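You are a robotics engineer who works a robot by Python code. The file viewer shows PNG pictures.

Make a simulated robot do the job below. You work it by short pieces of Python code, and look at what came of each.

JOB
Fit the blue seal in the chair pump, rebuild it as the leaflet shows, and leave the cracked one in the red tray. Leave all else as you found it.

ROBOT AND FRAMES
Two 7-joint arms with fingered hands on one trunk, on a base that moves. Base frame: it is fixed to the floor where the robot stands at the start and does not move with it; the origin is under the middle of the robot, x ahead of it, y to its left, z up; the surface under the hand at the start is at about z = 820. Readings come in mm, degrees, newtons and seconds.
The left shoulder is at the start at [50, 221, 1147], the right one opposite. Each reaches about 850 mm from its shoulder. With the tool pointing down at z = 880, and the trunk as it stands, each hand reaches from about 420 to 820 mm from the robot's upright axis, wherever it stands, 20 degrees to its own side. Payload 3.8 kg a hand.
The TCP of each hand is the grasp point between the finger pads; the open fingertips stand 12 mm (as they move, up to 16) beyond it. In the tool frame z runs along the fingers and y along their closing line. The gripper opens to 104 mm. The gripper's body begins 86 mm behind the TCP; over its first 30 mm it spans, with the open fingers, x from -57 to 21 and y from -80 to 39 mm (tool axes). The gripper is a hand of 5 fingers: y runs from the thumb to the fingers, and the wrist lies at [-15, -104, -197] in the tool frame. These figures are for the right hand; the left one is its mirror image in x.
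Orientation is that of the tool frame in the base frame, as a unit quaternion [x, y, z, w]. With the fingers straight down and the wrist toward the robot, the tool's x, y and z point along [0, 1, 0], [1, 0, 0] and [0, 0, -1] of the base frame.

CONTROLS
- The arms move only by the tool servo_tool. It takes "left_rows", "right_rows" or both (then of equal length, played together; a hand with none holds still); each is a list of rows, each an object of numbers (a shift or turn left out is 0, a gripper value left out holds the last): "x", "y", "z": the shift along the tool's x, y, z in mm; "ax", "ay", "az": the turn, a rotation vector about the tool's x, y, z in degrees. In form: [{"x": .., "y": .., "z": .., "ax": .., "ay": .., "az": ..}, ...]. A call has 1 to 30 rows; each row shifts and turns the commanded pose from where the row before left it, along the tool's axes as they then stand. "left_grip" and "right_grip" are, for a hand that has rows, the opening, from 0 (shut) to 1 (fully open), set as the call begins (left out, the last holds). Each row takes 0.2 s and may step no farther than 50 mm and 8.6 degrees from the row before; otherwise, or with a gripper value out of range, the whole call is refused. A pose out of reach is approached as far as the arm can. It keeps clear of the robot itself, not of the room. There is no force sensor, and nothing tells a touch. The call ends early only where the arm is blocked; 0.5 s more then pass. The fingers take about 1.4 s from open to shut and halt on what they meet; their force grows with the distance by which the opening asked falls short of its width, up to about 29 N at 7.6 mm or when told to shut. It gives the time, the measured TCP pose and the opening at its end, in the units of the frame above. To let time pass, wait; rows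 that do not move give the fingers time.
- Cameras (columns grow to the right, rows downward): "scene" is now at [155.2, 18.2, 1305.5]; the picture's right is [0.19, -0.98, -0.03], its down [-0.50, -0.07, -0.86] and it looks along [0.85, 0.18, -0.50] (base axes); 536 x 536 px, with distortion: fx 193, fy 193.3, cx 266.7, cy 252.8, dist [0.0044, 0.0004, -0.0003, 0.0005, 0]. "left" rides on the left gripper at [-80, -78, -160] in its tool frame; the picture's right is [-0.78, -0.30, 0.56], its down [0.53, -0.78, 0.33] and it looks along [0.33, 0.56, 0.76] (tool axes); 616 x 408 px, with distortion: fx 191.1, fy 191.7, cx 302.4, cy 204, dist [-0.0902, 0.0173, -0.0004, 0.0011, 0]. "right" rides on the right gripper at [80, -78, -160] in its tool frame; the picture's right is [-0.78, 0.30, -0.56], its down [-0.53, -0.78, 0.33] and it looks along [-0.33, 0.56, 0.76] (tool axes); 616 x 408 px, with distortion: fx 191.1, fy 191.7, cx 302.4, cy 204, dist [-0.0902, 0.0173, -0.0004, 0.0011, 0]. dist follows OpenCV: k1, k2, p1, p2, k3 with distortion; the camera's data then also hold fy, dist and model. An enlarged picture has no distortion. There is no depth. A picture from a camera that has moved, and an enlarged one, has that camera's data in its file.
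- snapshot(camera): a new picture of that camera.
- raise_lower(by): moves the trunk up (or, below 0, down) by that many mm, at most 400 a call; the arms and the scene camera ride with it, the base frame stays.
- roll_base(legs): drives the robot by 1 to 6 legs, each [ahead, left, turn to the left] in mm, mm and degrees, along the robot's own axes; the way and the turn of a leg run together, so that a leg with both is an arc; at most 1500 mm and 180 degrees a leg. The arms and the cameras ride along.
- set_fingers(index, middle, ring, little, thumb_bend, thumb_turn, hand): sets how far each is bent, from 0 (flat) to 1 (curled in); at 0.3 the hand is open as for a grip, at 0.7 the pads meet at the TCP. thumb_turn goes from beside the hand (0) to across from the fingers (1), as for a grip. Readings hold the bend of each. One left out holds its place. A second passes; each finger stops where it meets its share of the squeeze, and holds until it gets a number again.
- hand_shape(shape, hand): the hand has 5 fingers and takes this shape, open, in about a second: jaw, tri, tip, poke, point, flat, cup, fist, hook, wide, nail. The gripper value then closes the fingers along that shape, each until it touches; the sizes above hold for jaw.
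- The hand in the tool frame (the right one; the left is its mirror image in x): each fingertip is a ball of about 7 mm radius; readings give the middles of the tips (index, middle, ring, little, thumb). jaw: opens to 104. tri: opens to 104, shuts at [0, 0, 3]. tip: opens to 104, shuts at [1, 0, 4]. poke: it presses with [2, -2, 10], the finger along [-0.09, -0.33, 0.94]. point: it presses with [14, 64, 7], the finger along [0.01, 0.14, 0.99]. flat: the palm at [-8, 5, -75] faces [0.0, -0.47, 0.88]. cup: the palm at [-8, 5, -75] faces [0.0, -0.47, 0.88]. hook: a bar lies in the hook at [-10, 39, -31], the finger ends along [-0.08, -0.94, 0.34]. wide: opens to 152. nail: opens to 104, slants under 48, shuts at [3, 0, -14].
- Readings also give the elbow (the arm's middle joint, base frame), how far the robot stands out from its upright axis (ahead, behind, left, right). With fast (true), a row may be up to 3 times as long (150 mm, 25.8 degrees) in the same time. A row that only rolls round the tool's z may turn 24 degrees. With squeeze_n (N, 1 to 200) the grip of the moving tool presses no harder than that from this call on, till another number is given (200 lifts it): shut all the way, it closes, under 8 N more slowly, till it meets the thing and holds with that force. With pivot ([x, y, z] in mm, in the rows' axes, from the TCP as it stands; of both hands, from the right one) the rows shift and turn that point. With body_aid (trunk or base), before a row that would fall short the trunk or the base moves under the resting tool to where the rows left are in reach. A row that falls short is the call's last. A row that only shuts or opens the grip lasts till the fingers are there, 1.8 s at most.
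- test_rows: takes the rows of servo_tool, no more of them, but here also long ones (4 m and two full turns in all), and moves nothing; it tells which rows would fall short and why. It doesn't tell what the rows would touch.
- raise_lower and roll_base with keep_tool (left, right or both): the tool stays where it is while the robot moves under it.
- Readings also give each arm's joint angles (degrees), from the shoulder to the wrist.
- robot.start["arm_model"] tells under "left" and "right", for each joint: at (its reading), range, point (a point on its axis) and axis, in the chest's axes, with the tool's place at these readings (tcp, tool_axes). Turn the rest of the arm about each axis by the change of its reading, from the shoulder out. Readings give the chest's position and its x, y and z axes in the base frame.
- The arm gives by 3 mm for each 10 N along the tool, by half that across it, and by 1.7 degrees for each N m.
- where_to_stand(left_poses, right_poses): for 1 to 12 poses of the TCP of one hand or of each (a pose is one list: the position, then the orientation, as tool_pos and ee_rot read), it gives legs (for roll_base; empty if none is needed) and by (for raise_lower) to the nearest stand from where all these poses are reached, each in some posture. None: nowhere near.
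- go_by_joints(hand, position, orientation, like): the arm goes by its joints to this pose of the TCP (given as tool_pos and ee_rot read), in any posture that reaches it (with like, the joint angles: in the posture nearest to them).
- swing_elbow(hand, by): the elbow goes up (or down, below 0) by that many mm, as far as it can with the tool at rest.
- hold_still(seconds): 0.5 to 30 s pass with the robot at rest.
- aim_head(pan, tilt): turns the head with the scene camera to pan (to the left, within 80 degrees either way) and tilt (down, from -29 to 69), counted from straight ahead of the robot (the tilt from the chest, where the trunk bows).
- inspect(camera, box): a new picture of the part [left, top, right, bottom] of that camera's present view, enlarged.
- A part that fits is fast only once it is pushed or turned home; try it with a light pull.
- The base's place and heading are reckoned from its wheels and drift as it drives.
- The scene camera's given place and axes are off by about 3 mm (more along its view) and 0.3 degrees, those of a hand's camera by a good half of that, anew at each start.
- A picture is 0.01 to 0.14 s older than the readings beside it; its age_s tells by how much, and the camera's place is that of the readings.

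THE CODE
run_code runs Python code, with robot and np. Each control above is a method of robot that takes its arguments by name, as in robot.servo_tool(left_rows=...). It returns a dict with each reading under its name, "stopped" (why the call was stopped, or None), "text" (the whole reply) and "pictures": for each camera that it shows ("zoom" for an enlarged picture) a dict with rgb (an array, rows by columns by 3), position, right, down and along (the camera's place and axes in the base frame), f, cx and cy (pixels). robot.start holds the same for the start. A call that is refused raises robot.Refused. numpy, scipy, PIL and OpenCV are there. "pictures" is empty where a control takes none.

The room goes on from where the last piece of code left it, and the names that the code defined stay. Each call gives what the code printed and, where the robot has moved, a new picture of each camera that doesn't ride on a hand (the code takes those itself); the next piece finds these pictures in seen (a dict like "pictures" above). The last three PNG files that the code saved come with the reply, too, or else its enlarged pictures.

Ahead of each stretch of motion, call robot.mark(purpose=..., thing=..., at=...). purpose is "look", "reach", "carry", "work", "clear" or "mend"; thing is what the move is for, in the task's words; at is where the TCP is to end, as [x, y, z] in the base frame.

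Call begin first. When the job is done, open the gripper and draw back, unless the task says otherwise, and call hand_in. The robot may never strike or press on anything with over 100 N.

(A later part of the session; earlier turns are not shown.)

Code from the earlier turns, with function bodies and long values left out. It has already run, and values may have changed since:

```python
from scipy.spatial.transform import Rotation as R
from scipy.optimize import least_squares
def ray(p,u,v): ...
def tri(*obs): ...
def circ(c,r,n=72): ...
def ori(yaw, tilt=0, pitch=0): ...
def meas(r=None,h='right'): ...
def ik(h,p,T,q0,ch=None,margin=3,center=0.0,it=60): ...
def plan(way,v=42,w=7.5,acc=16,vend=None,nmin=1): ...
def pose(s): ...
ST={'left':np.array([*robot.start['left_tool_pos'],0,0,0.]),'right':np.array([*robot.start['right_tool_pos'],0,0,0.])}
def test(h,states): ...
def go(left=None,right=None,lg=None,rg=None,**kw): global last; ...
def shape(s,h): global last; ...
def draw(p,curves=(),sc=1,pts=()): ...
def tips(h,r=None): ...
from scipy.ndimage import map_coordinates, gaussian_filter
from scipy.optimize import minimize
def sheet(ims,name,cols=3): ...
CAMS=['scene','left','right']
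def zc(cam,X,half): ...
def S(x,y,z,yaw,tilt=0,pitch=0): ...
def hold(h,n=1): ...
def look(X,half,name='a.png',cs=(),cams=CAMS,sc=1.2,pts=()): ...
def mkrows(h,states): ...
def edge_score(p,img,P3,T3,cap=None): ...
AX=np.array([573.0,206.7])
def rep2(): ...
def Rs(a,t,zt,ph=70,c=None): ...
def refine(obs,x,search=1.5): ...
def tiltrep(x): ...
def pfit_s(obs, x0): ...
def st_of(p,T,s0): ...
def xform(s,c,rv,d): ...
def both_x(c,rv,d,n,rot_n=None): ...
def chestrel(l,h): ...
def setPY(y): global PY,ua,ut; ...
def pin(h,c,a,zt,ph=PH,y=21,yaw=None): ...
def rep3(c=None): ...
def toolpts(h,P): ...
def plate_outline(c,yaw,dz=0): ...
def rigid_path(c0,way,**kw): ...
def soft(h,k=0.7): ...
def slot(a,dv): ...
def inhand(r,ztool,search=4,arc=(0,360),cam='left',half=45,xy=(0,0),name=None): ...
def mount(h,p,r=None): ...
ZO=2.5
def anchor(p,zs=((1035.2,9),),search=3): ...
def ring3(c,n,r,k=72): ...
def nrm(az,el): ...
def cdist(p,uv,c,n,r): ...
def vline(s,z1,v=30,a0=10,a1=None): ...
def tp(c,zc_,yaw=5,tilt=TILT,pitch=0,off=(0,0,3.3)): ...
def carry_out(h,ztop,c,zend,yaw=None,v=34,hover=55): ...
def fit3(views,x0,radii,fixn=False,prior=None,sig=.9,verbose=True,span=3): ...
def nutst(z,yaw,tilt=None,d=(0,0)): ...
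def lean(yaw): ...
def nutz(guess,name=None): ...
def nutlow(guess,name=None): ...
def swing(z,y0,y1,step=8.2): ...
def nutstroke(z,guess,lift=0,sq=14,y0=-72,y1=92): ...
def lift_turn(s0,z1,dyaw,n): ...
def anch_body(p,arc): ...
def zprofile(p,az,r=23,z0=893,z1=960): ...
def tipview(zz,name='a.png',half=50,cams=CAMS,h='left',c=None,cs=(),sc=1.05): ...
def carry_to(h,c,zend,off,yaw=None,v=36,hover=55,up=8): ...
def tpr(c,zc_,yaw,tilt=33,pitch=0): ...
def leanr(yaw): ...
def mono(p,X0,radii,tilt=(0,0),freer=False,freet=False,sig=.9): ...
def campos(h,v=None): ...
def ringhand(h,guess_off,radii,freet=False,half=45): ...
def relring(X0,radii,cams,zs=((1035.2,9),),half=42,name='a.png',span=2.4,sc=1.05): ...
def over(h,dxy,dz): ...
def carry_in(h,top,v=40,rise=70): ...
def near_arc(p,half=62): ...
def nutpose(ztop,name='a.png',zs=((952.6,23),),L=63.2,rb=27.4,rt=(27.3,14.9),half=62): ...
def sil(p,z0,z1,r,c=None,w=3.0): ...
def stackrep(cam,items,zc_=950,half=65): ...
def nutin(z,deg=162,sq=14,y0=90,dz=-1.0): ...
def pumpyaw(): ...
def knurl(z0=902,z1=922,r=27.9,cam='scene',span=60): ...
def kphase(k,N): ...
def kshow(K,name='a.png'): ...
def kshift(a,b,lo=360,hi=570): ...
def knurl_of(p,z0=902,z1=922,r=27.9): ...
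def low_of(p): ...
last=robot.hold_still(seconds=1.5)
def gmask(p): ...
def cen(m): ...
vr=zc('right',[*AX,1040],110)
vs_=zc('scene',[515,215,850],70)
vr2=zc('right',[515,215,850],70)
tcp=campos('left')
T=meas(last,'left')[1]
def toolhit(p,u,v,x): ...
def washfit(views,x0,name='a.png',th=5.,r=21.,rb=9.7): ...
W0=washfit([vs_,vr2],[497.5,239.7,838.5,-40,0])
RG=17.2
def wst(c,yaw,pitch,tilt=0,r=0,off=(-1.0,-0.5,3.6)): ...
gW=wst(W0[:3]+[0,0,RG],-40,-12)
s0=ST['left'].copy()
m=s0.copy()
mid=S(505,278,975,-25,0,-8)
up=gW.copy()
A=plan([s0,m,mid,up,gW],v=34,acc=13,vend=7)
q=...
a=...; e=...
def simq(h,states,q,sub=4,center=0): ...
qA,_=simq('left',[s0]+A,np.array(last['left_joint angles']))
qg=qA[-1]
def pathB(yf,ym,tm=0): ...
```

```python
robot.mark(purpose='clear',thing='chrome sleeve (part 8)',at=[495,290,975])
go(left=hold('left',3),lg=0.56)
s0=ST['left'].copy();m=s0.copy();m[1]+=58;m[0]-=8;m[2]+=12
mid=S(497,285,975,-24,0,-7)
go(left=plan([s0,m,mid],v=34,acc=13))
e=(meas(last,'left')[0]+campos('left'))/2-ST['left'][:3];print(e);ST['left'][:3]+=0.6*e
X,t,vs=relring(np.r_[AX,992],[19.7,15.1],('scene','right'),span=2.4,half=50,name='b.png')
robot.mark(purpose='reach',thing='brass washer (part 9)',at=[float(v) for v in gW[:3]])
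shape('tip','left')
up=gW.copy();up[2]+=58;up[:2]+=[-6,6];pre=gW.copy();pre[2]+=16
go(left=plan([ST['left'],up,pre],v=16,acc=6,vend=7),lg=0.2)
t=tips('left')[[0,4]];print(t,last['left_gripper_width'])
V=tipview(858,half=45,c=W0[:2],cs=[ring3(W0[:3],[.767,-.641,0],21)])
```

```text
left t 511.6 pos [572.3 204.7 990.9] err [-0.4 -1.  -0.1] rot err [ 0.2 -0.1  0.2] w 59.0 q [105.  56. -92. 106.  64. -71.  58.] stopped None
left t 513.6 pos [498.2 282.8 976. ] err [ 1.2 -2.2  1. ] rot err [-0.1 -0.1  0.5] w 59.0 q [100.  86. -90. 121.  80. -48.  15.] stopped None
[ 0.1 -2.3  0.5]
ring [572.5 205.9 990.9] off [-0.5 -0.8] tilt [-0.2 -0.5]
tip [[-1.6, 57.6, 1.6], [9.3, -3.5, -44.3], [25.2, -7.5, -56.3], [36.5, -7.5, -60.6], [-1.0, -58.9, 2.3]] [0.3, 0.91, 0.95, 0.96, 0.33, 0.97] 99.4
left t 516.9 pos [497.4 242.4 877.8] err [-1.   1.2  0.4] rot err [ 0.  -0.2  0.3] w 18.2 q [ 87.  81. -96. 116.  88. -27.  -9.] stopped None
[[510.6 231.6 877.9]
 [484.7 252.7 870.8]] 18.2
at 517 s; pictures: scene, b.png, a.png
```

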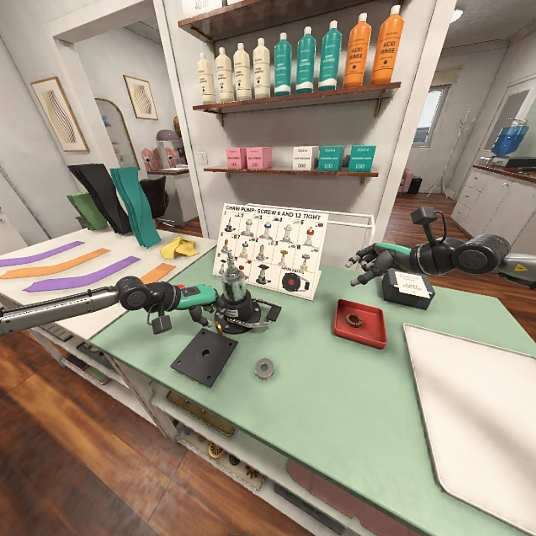

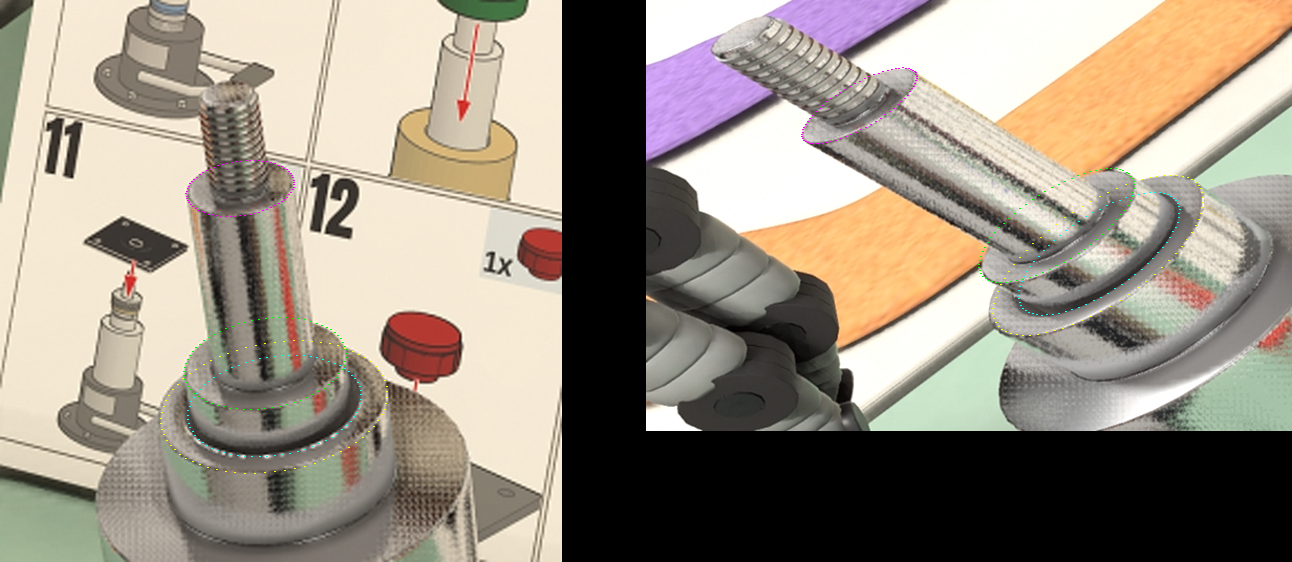

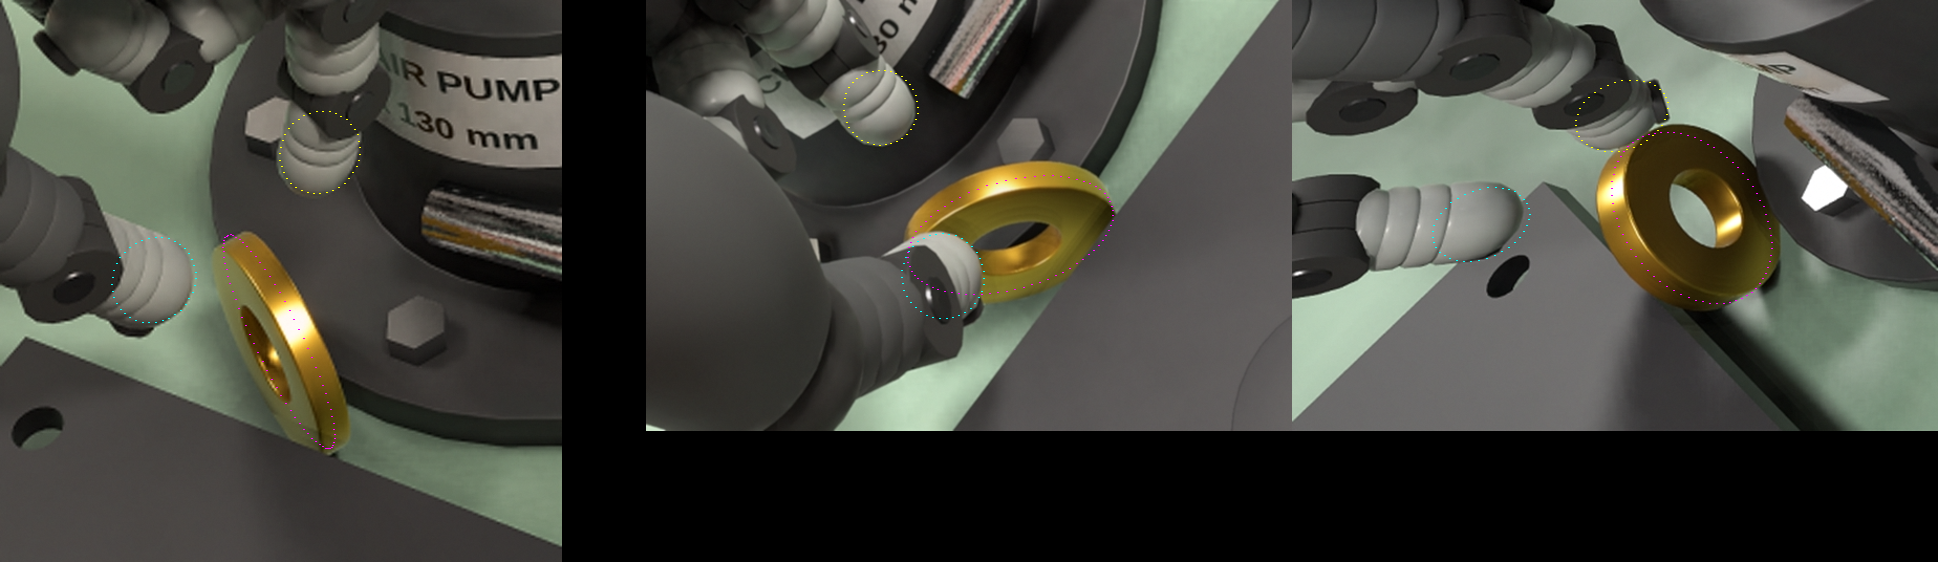

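```python
d=np.array([0.4,-1.9,-16.4,0,0,3]);s0=ST['left'].copy()
go(left=[s0+d*np.array([min(1,k*1.6),min(1,k*1.6),k,k,k,k]) for k in (.3,.62,.88,1)])
t=tips('left')[[0,4]];print(t-[0,0,ZO]-W0[:3],(t-[0,0,ZO]-W0[:3]).mean(0))
V=tipview(850,half=36,c=W0[:2],cs=[ring3(W0[:3],[.767,-.641,0],21)])
```

```text
left t 517.9 pos [496.8 241.3 862.2] err [-2.   2.   1.2] rot err [-0.2 -0.1  0.2] w 19.0 q [ 87.  79. -96. 114.  86. -29.  -7.] stopped None
[[ 12.   -9.7  20.3]
 [-14.2  11.6  14.9]] [-1.1  1.  17.6]
at 518 s; pictures: scene, a.png
```

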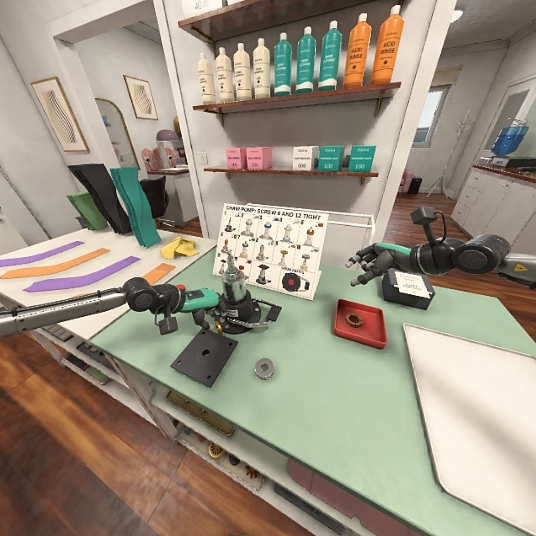

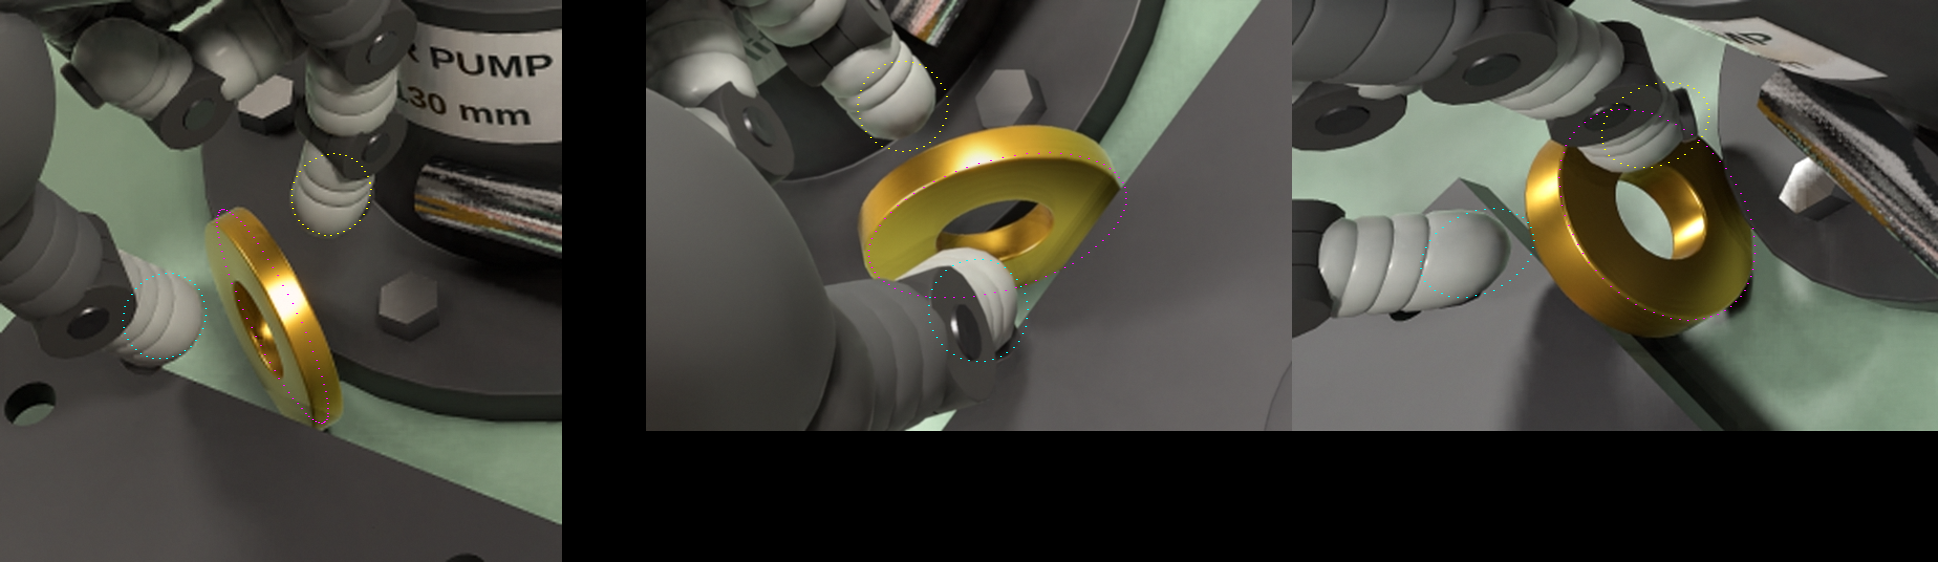

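```python
s=ST['left']+[1.1,-0.9,-0.9,0,0,0]
go(left=[s]*4,lg=0,squeeze_n=9)
print(last['left_fingertips'])
V=tipview(850,half=36,c=W0[:2],name='b.png')
robot.mark(purpose='carry',thing='brass washer (part 9)',at=[557,220,1023])
if last['left_gripper_width']>0.3 or np.diff(np.array(last['left_fingertips'])[[4,0],1])[0]>14.5:
    go(left=plan([ST['left'],ST['left']+[-2,2,14,0,0,0]],v=6,acc=4))
    V=tipview(862,half=36,c=W0[:2])
    print(last['left_fingertips'])
```

```text
left t 519.2 pos [499.7 239.  861.3] err [-0.2  0.6  1.2] rot err [-0.3 -0.1  0.1] w 1.2 q [ 86.  79. -96. 114.  86. -29.  -7.] stopped None
[[-1.2, 8.6, 4.2], [9.2, -5.9, -51.3], [25.1, -7.2, -58.4], [36.0, -7.9, -63.9], [-0.2, -8.0, 2.6]]
left t 520.5 pos [497.9 239.9 875.2] err [-0.  -0.5  1.1] rot err [-0.3  0.   0.2] w 1.2 q [ 87.  80. -95. 115.  87. -31.  -7.] stopped None
[[-1.2, 8.6, 4.2], [8.9, -2.3, -58.9], [25.1, -4.4, -65.2], [36.7, -6.5, -70.0], [-0.2, -8.0, 2.6]]
at 520 s; pictures: scene, b.png, a.png
```

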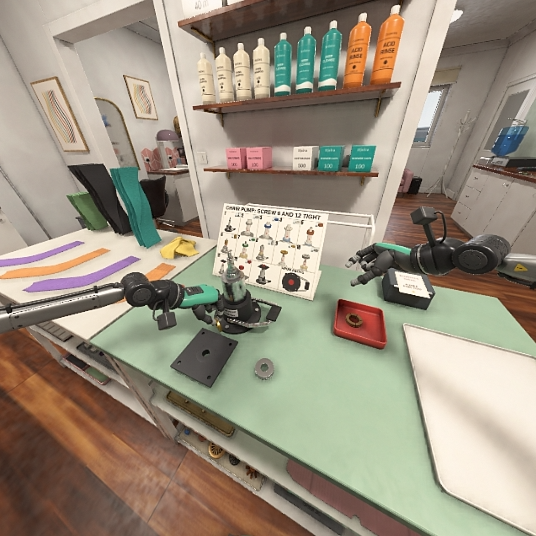

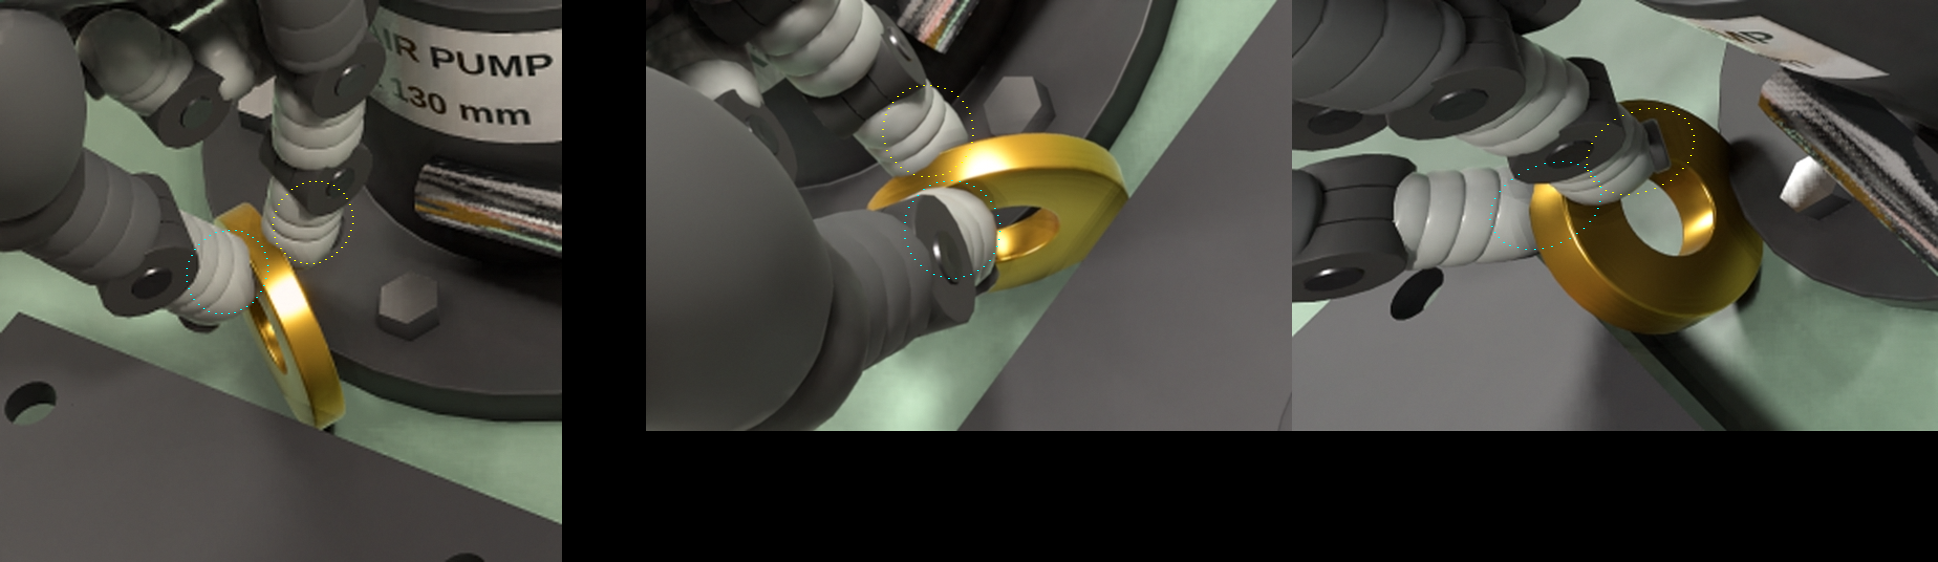

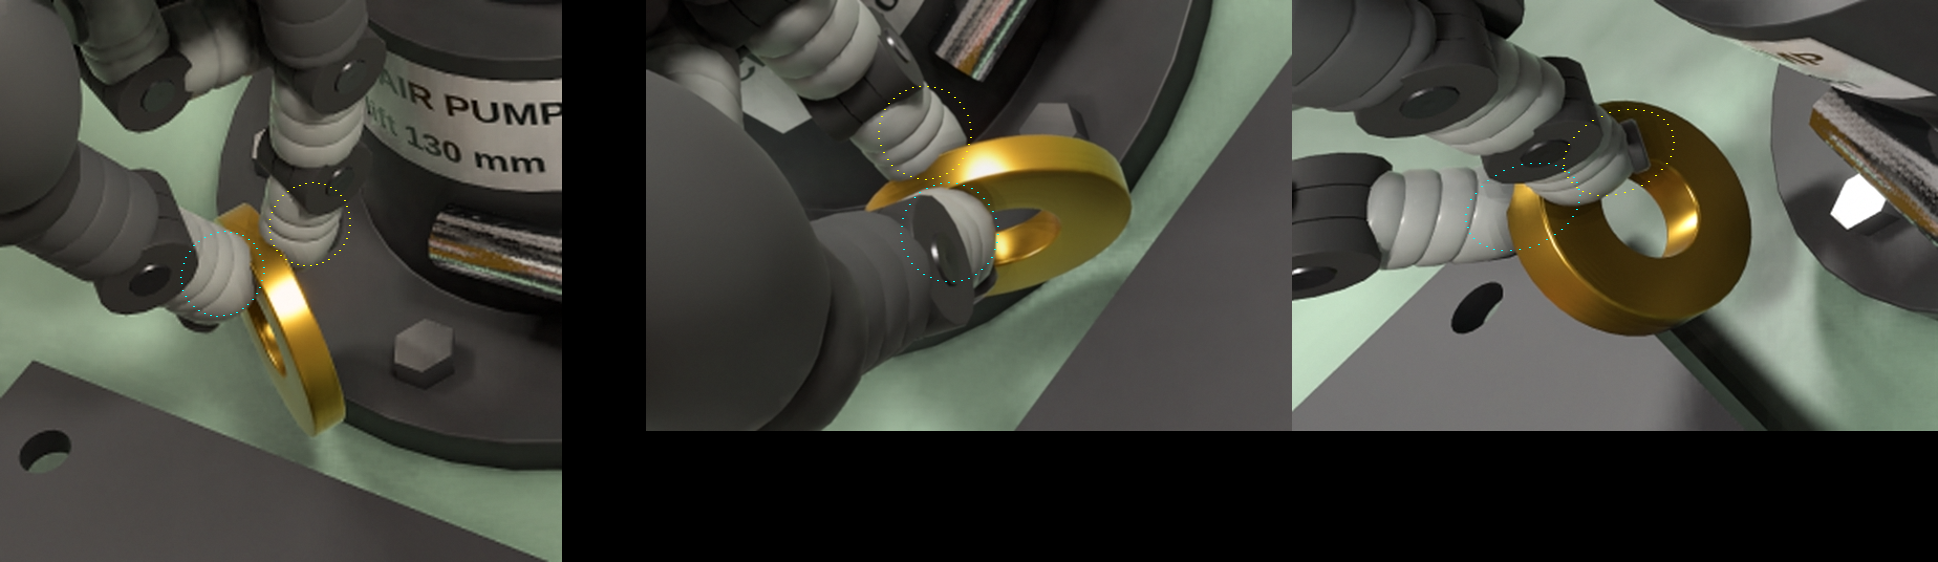

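```python
Wv=[zc(c,W0[:3]+[0,0,14],40) for c in CAMS]
def washfit_multi(views,x0,**k):
    return washfit(views,x0,**k)
W1=washfit([Wv[0],Wv[2]],[*(W0[:3]+[-1,1,14]),-40,0],th=5.7)
W1l=washfit([Wv[1]],list(W1[:5]),th=5.7,name='b.png')
def nvec(x):
    az,el=np.radians(x[3:5]);return np.array([np.cos(el)*np.cos(az),np.cos(el)*np.sin(az),np.sin(el)])
T=meas(last,'left')[1];tcp=(campos('left')+meas(last,'left')[0])/2
print('centre in tool',T.T@(W1[:3]-tcp),'axis',T.T@nvec(W1));print('left cam',T.T@(W1l[:3]-campos('left')),T.T@nvec(W1l))
```

```text
washer [496.6 239.8 853.3 -43.6   1.7   4. ]
washer [496.  240.  854.9 -43.2   2.2   5.5]
centre in tool [-0.4 -4.  21.5] axis [-0.1  1.   0.1]
left cam [-0.2 -3.8 19.9] [-0.1  1.   0.1]
at 520 s; pictures: a.png, b.png
```

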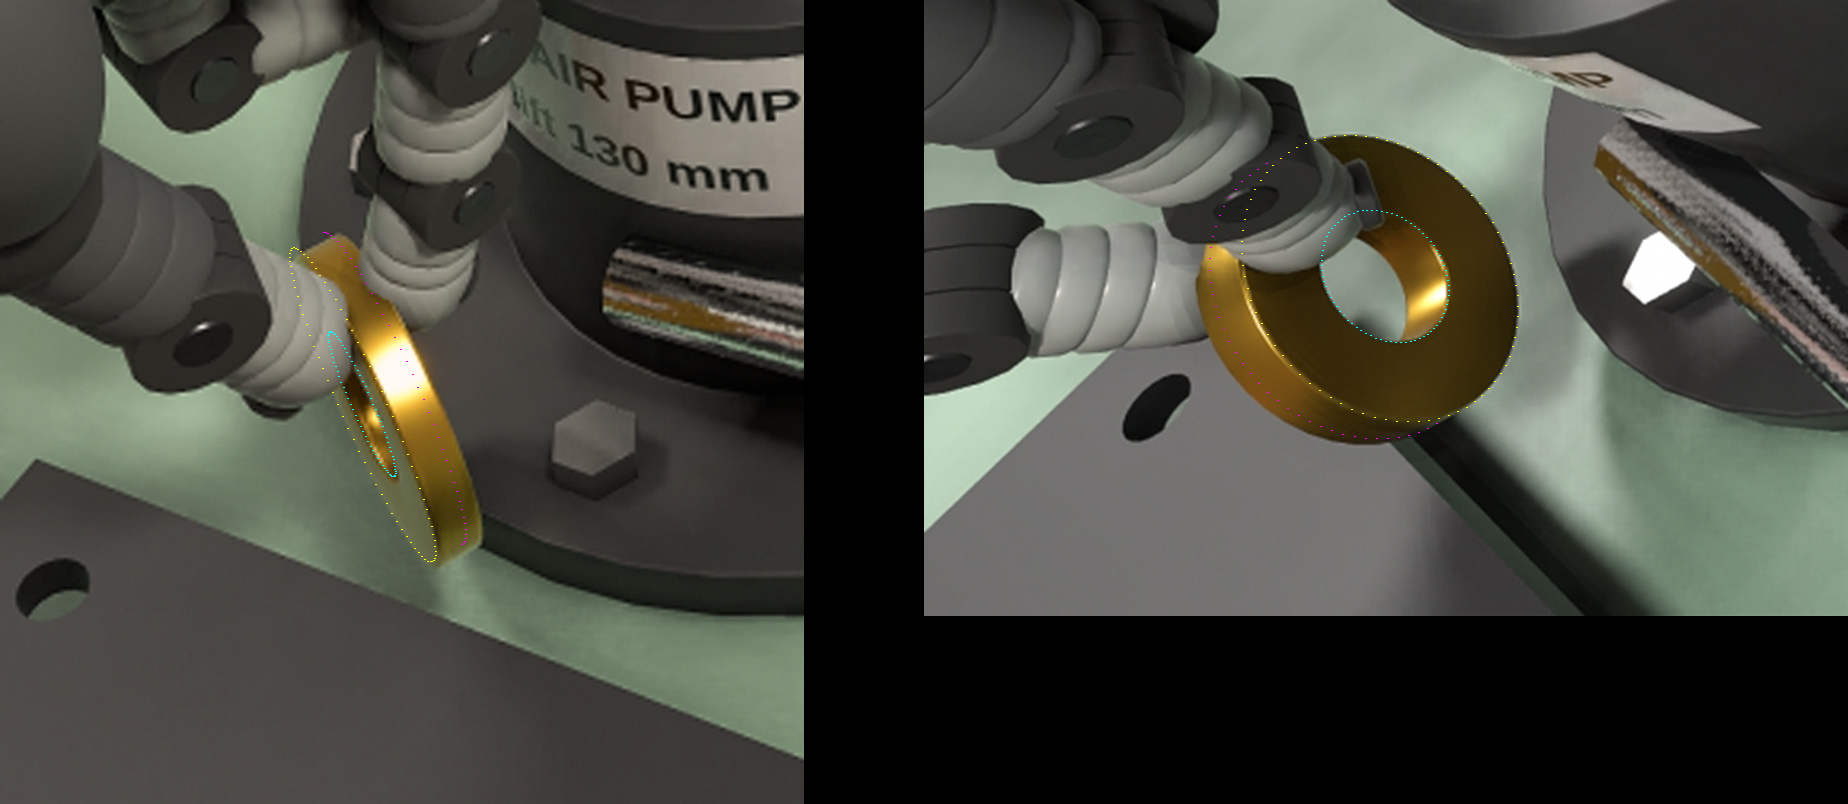

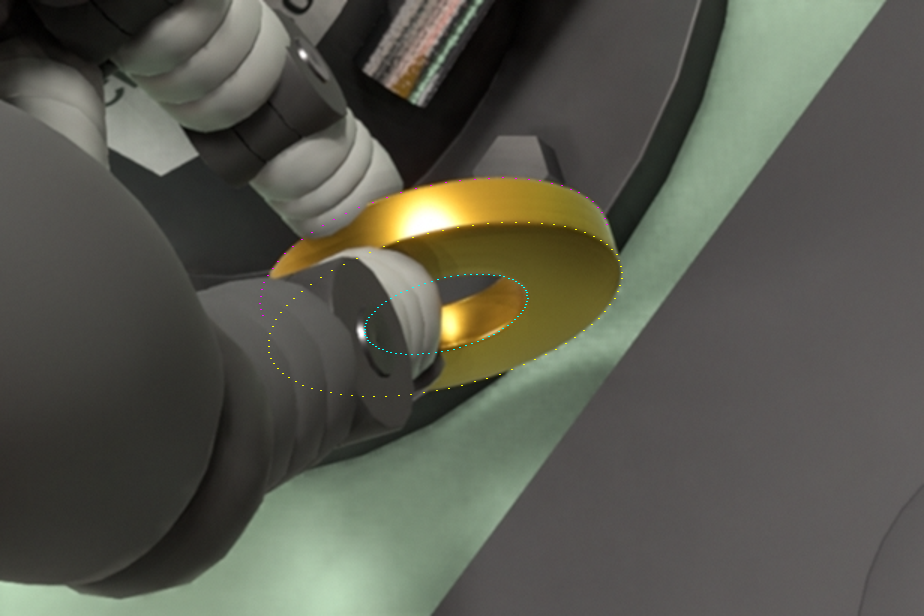

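```python
WC=np.array([-0.3,-3.9,20.7]);WN=T.T@nvec(W1l)
def level_state(c,yaw,wc,wn,droop=0):
    f=lambda x:(ori(yaw,x[0],x[1])@wn)[:2]
    x=least_squares(f,[0,-95]).x;x[1]+=droop
    return S(*(np.array(c,float)-ori(yaw,*x)@wc),yaw,*x)
top=level_state([*AX,1076],-38,WC,WN,2);print(top)
s0=ST['left'].copy()
u2=s0.copy();u2[2]+=45;u2[5]=-16;u2[:2]+=[-3,3]
m1=s0+(top-s0)*.5;m1[:2]=s0[:2]+[-4,10];m1[2]=1005;m1[3]=-27
m2=top.copy();m2[2]+=6;m2[:2]+=(s0[:2]-top[:2])*.5;m2[5]=-84
B=plan([s0,u2,m1,m2,top],v=30,w=6.5,acc=10,vend=8)
Q,err=simq('left',[s0]+B,np.array(last['left_joint angles']));print(err,Q[::3].round(),test('left',B),len(B))
# washer rim against the pump along the way
def pump_r(z_): return 47 if z_<893 else 33 if z_<976 else 20 if z_<992 else 14 if z_<1000 else 9 if z_<1036 else 5 if z_<1054 else -99
print([round(min(np.linalg.norm(P[:2]-AX)-pump_r(P[2]) for P in ring3(s[:3]+ori(*s[3:])@WC,ori(*s[3:])@WN,21))) for s in B])
```

```text
[ 556.7  219.9 1078.1  -38.    -3.4  -95. ]
0.13955695524824088 [[ 87.  80. -95. 115.  88. -30.  -8.]
 [ 88.  89. -93. 122.  95. -20. -14.]
 [ 81.  97. -91. 128. 101.   2. -19.]
 [ 81.  97. -96. 129.  87.  25.  -8.]
 [ 80.  90. -97. 120.  76.  44.   4.]
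 [ 78.  76. -98. 108.  76.  63.   4.]] every row is in reach 18
[31, 32, 31, 43, 40, 37, 34, 31, 25, 37, 32, 23, 18, 114, 101, 110, 117, 120]
at 520 s; pictures: scene
```

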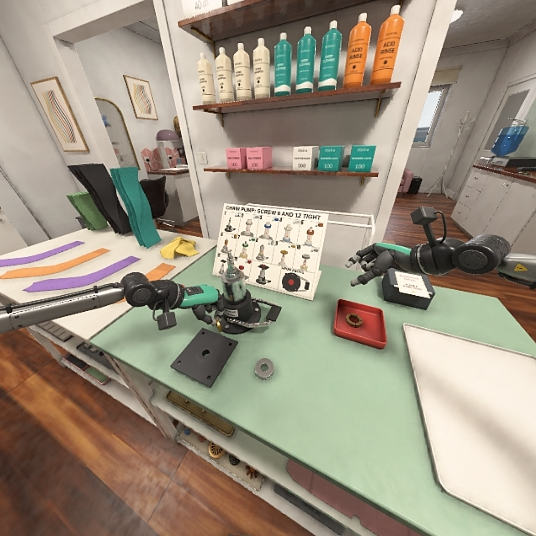

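```python
go(left=B)
print(last['left_fingertips'])
tcp=campos('left');c=tcp+meas(last,'left')[1]@WC
V=look(c-[0,0,12],50,'b.png',sc=1.05)
X,t,vs=relring(c+[0,0,2.7],[21,9.7],('scene','right'),span=3,half=48,sc=1.5)
```

```text
left t 524.5 pos [ 556.4  220.3 1077.5] err [-0.3  0.4 -0.6] rot err [0.2 0.2 0.5] w 0.0 q [  80.   72. -101.  105.   78.   67.    3.] stopped None
[[-1.2, 8.6, 4.2], [8.9, -2.3, -58.9], [25.0, -3.9, -65.4], [37.7, -4.7, -71.3], [-0.6, -7.8, 2.7]]
ring [ 572.3  205.8 1081.8] off [-0.7 -0.9] tilt [0.9 3.1]
at 525 s; pictures: scene, b.png, a.png
```

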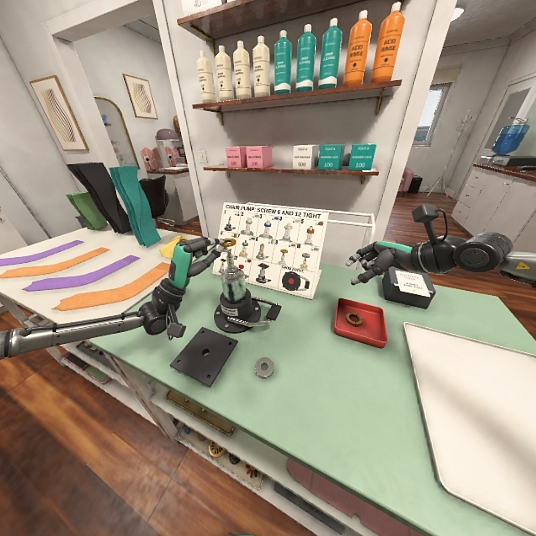

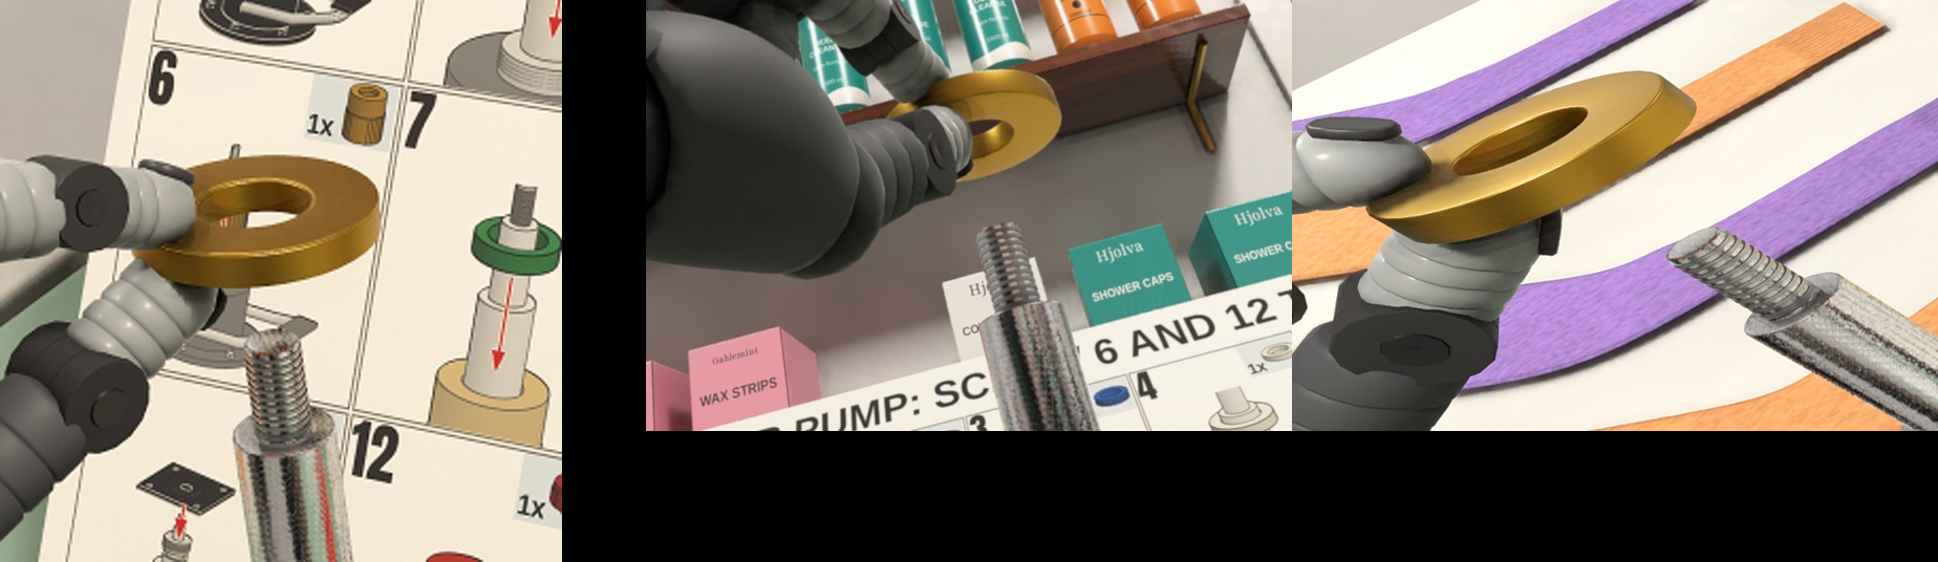

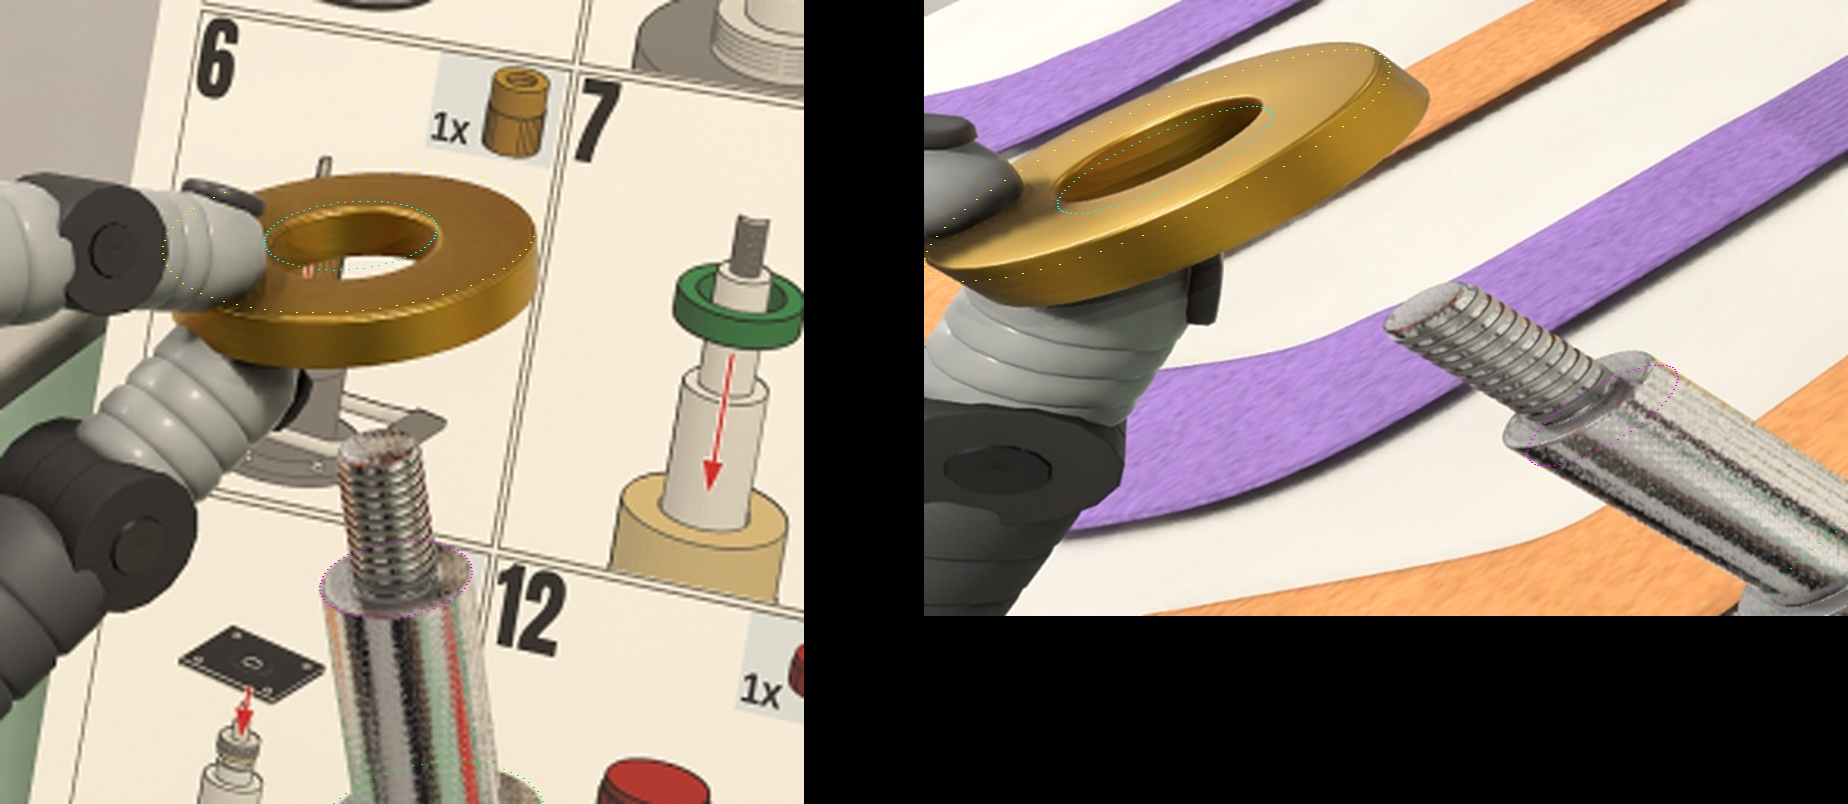

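```python
def anchor2(p,zs=((1035.2,9),(1053.3,4.8)),span=4):
    img=gaussian_filter(p['rgb'].astype(float),(.9,.9,0))
    t=np.linspace(0,2*np.pi,80,endpoint=False);U=np.c_[np.cos(t),np.sin(t),0*t];Tg=np.c_[-np.sin(t),np.cos(t),0*t]
    w=np.r_[AX,zs[0][0]]-p['position'];w/=np.linalg.norm(w);a=np.cross(w,[0,0,1.]);a/=np.linalg.norm(a);b=np.cross(w,a)
    lat=a
    def sc(y):
        d=y[0]*a+y[1]*b;s=0
        for z_,r in zs:
            vis=np.ones(80,bool) if p['position'][2]>z_ else (U@w<0)
            s+=np.mean(edge_score(p,img,(np.r_[AX,z_]+d+r*U)[vis],Tg[vis]))
        return -s
    g=np.arange(-span,span+.01,.35);_,i,j=min((sc([i,j]),i,j) for i in g for j in g)
    o=minimize(sc,[i,j],method='Powell',options=dict(xtol=.01,ftol=1e-5,direc=np.eye(2)*.2));d=o.x[0]*a+o.x[1]*b
    q=dict(p);q['position']=p['position']-d;return q,d
def relring(X0,radii,cams,zs=((1035.2,9),),half=42,name='a.png',span=2.4,sc=1.05,t0=(0,0),zc0=None):
    vs=[]
    for c in cams:
        v=zc(c,[*AX,zc0 or (X0[2]+zs[0][0])/2],half);v,d=anchor2(v,zs);vs.append(v)
    X,t,ims=fit3(vs,[*X0,*t0],radii,span=span,verbose=False)
    X,t,ims=fit3(vs,[*X,*t],radii,span=1.2,verbose=False)
    M=R.from_rotvec(np.radians([*t,0])).as_matrix();n=M[:,2]
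    sheet([draw(v,[ring3(X,n,r) for r in radii]+[circ([*AX,z_],r) for z_,r in zs]+[circ([*AX,999.5],14)],sc) for v in vs],name,3)
    print('ring',X.round(2),'off',(X[:2]-AX).round(2),'tilt',t.round(1));return X,t,vs
X,t,vs=relring(np.r_[AX,1079.5],[21,9.7],('scene','right'),span=4,half=48,sc=1.5,t0=(3,3))
```

```text
ring [ 572.8  206.  1080.2] off [-0.2 -0.7] tilt [0.8 2.9]
at 525 s; pictures: a.png
```

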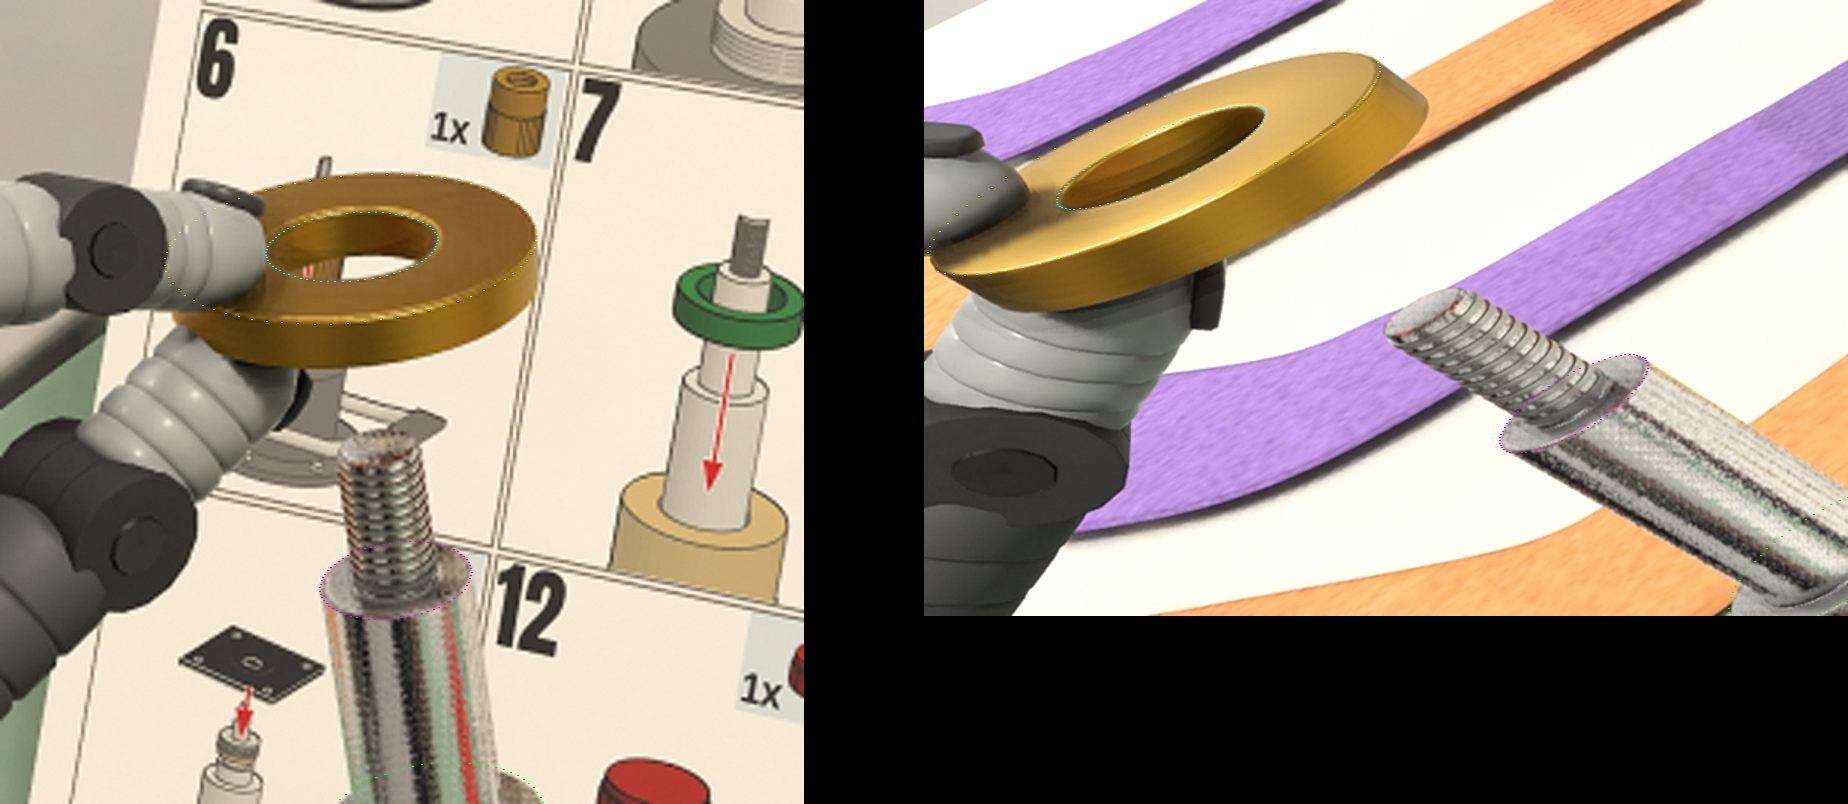

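```python
P,res=tri((vs[0],311/1.5,385/1.5),(vs[1],301/1.5,275/1.5));print('nail',P,res,np.linalg.norm(P[:2]-X[:2]),X[2]-P[2])
nn=np.array([np.cos(np.radians(-38)),np.sin(np.radians(-38))])
s=ST['left'].copy();e=s.copy();e[:2]+=(AX-X[:2])-1.6*nn;e[2]-=X[2]-1043.2
m=e.copy();m[2]=s[2]-10
go(left=plan([s,m,e],v=8,acc=4,vend=3))
X,t,vs=relring(np.r_[AX-1.6*nn,1043.2],[21,9.7],('scene','right'),zs=((999.5,14),(1053.3,4.8)),span=3,half=48,sc=1.5,t0=t,zc0=1028)
draw(zc('left',[*AX,1038],32),sc=1.5).save('b.png')
```

```text
nail [ 565.8  210.2 1066. ] [0.4 0.4] 8.196556894176988 14.270546765476638
left t 526.2 pos [ 556.5  223.2 1039.3] err [ 0.8  1.6 -1.7] rot err [0.3 0.3 0.3] w 0.0 q [  76.   69. -102.  100.   76.   72.    3.] stopped None
ring [ 571.9  207.9 1042.2] off [-1.1  1.2] tilt [0.6 3. ]
at 526 s; pictures: scene, a.png, b.png
```

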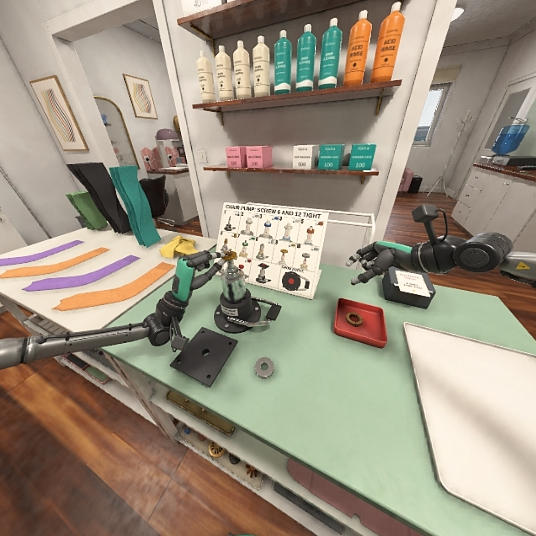

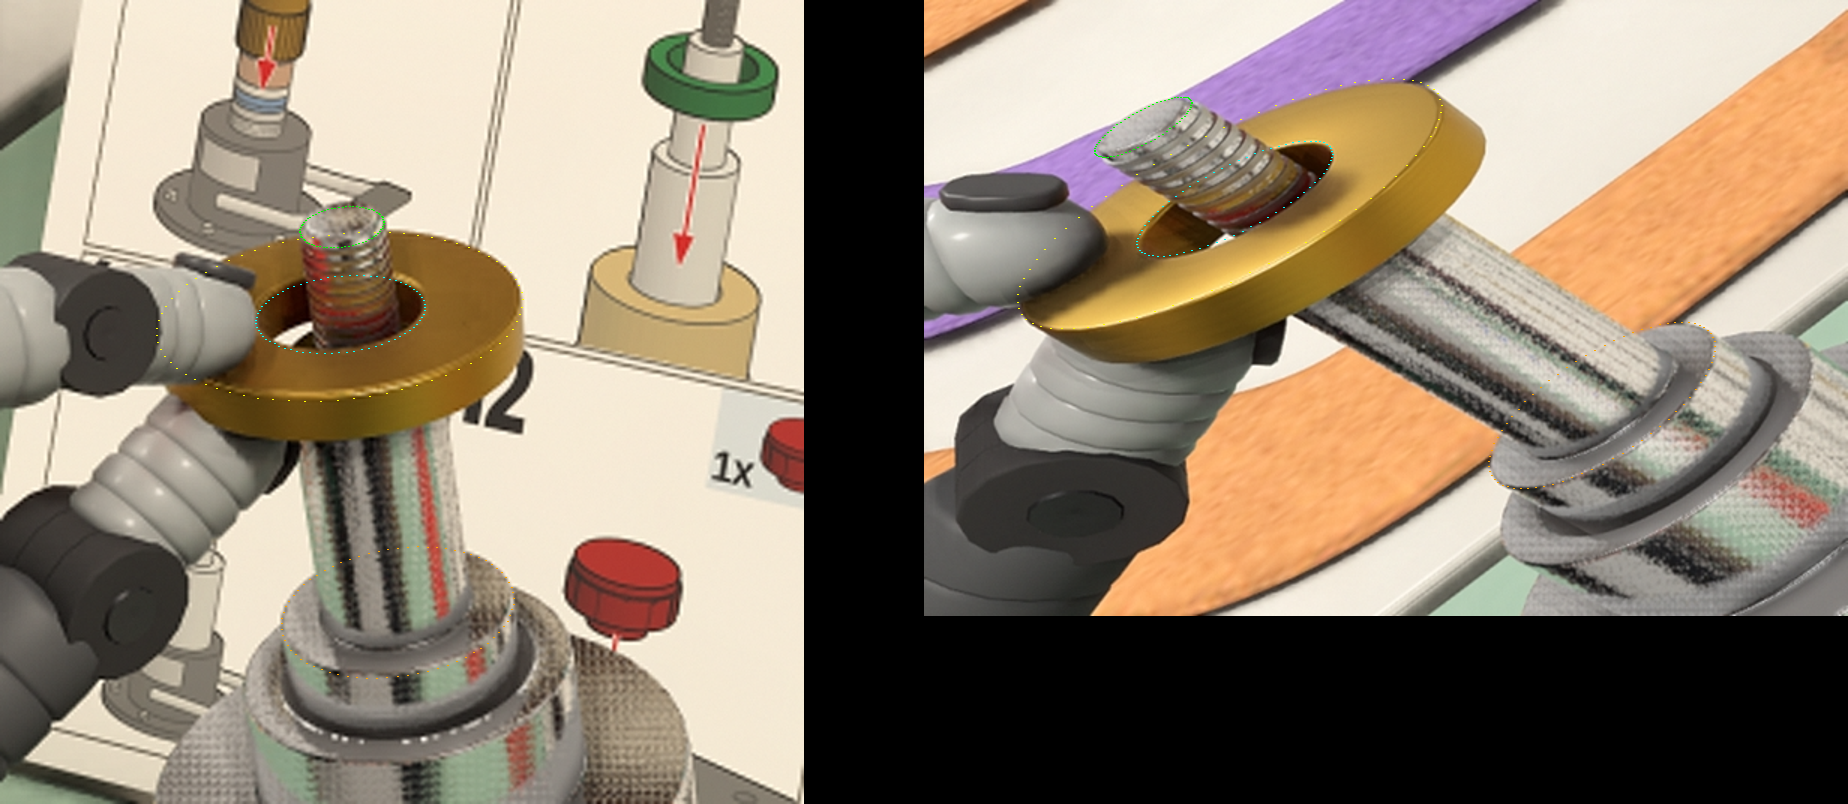

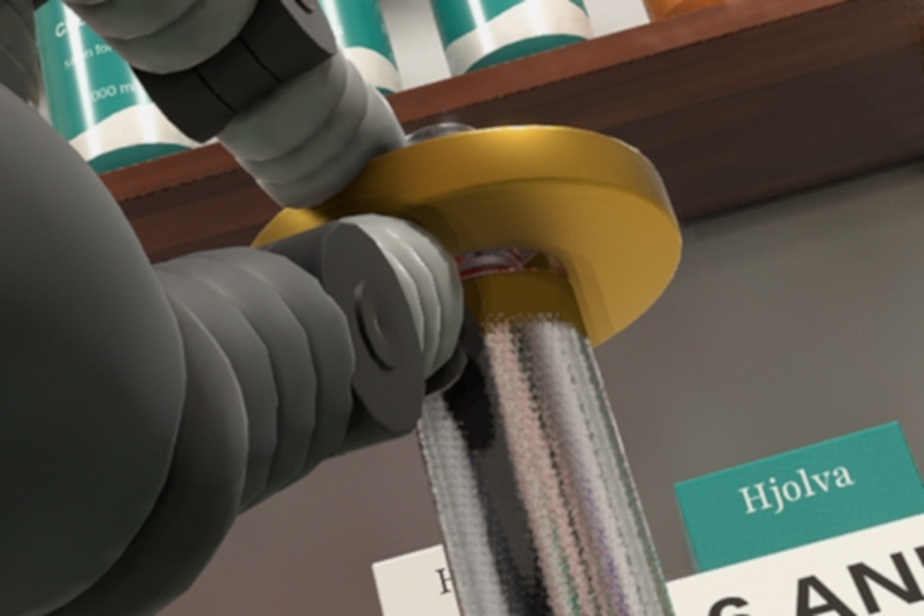

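```python
s=ST['left']+[1.3,-1.15,0,0,0,0]
go(left=[s,s+[0,0,-1,0,0,0],s+[0,0,-2.3,0,0,0],s+[0,0,-3.8,0,0,0],s+[0,0,-5.5,0,0,0]])
X,t,vs=relring(np.r_[AX,1037],[21,9.7],('scene','right'),zs=((999.5,14),(1053.3,4.8)),span=3,half=48,sc=1.5,t0=t,zc0=1028)
print(last['left_fingertips'])
```

```text
left t 527.6 pos [ 556.4  221.3 1035.5] err [-0.6  0.9 -0. ] rot err [0.2 0.2 0.5] w 0.0 q [  75.   69. -102.  100.   76.   72.    3.] stopped None
ring [ 572.2  207.1 1039.5] off [-0.8  0.4] tilt [-2.2 -1.6]
[[-1.1, 7.0, 3.5], [8.9, -2.3, -58.9], [25.0, -3.9, -65.4], [37.7, -4.7, -71.3], [-0.6, -7.8, 2.7]]
at 528 s; pictures: scene, a.png
```

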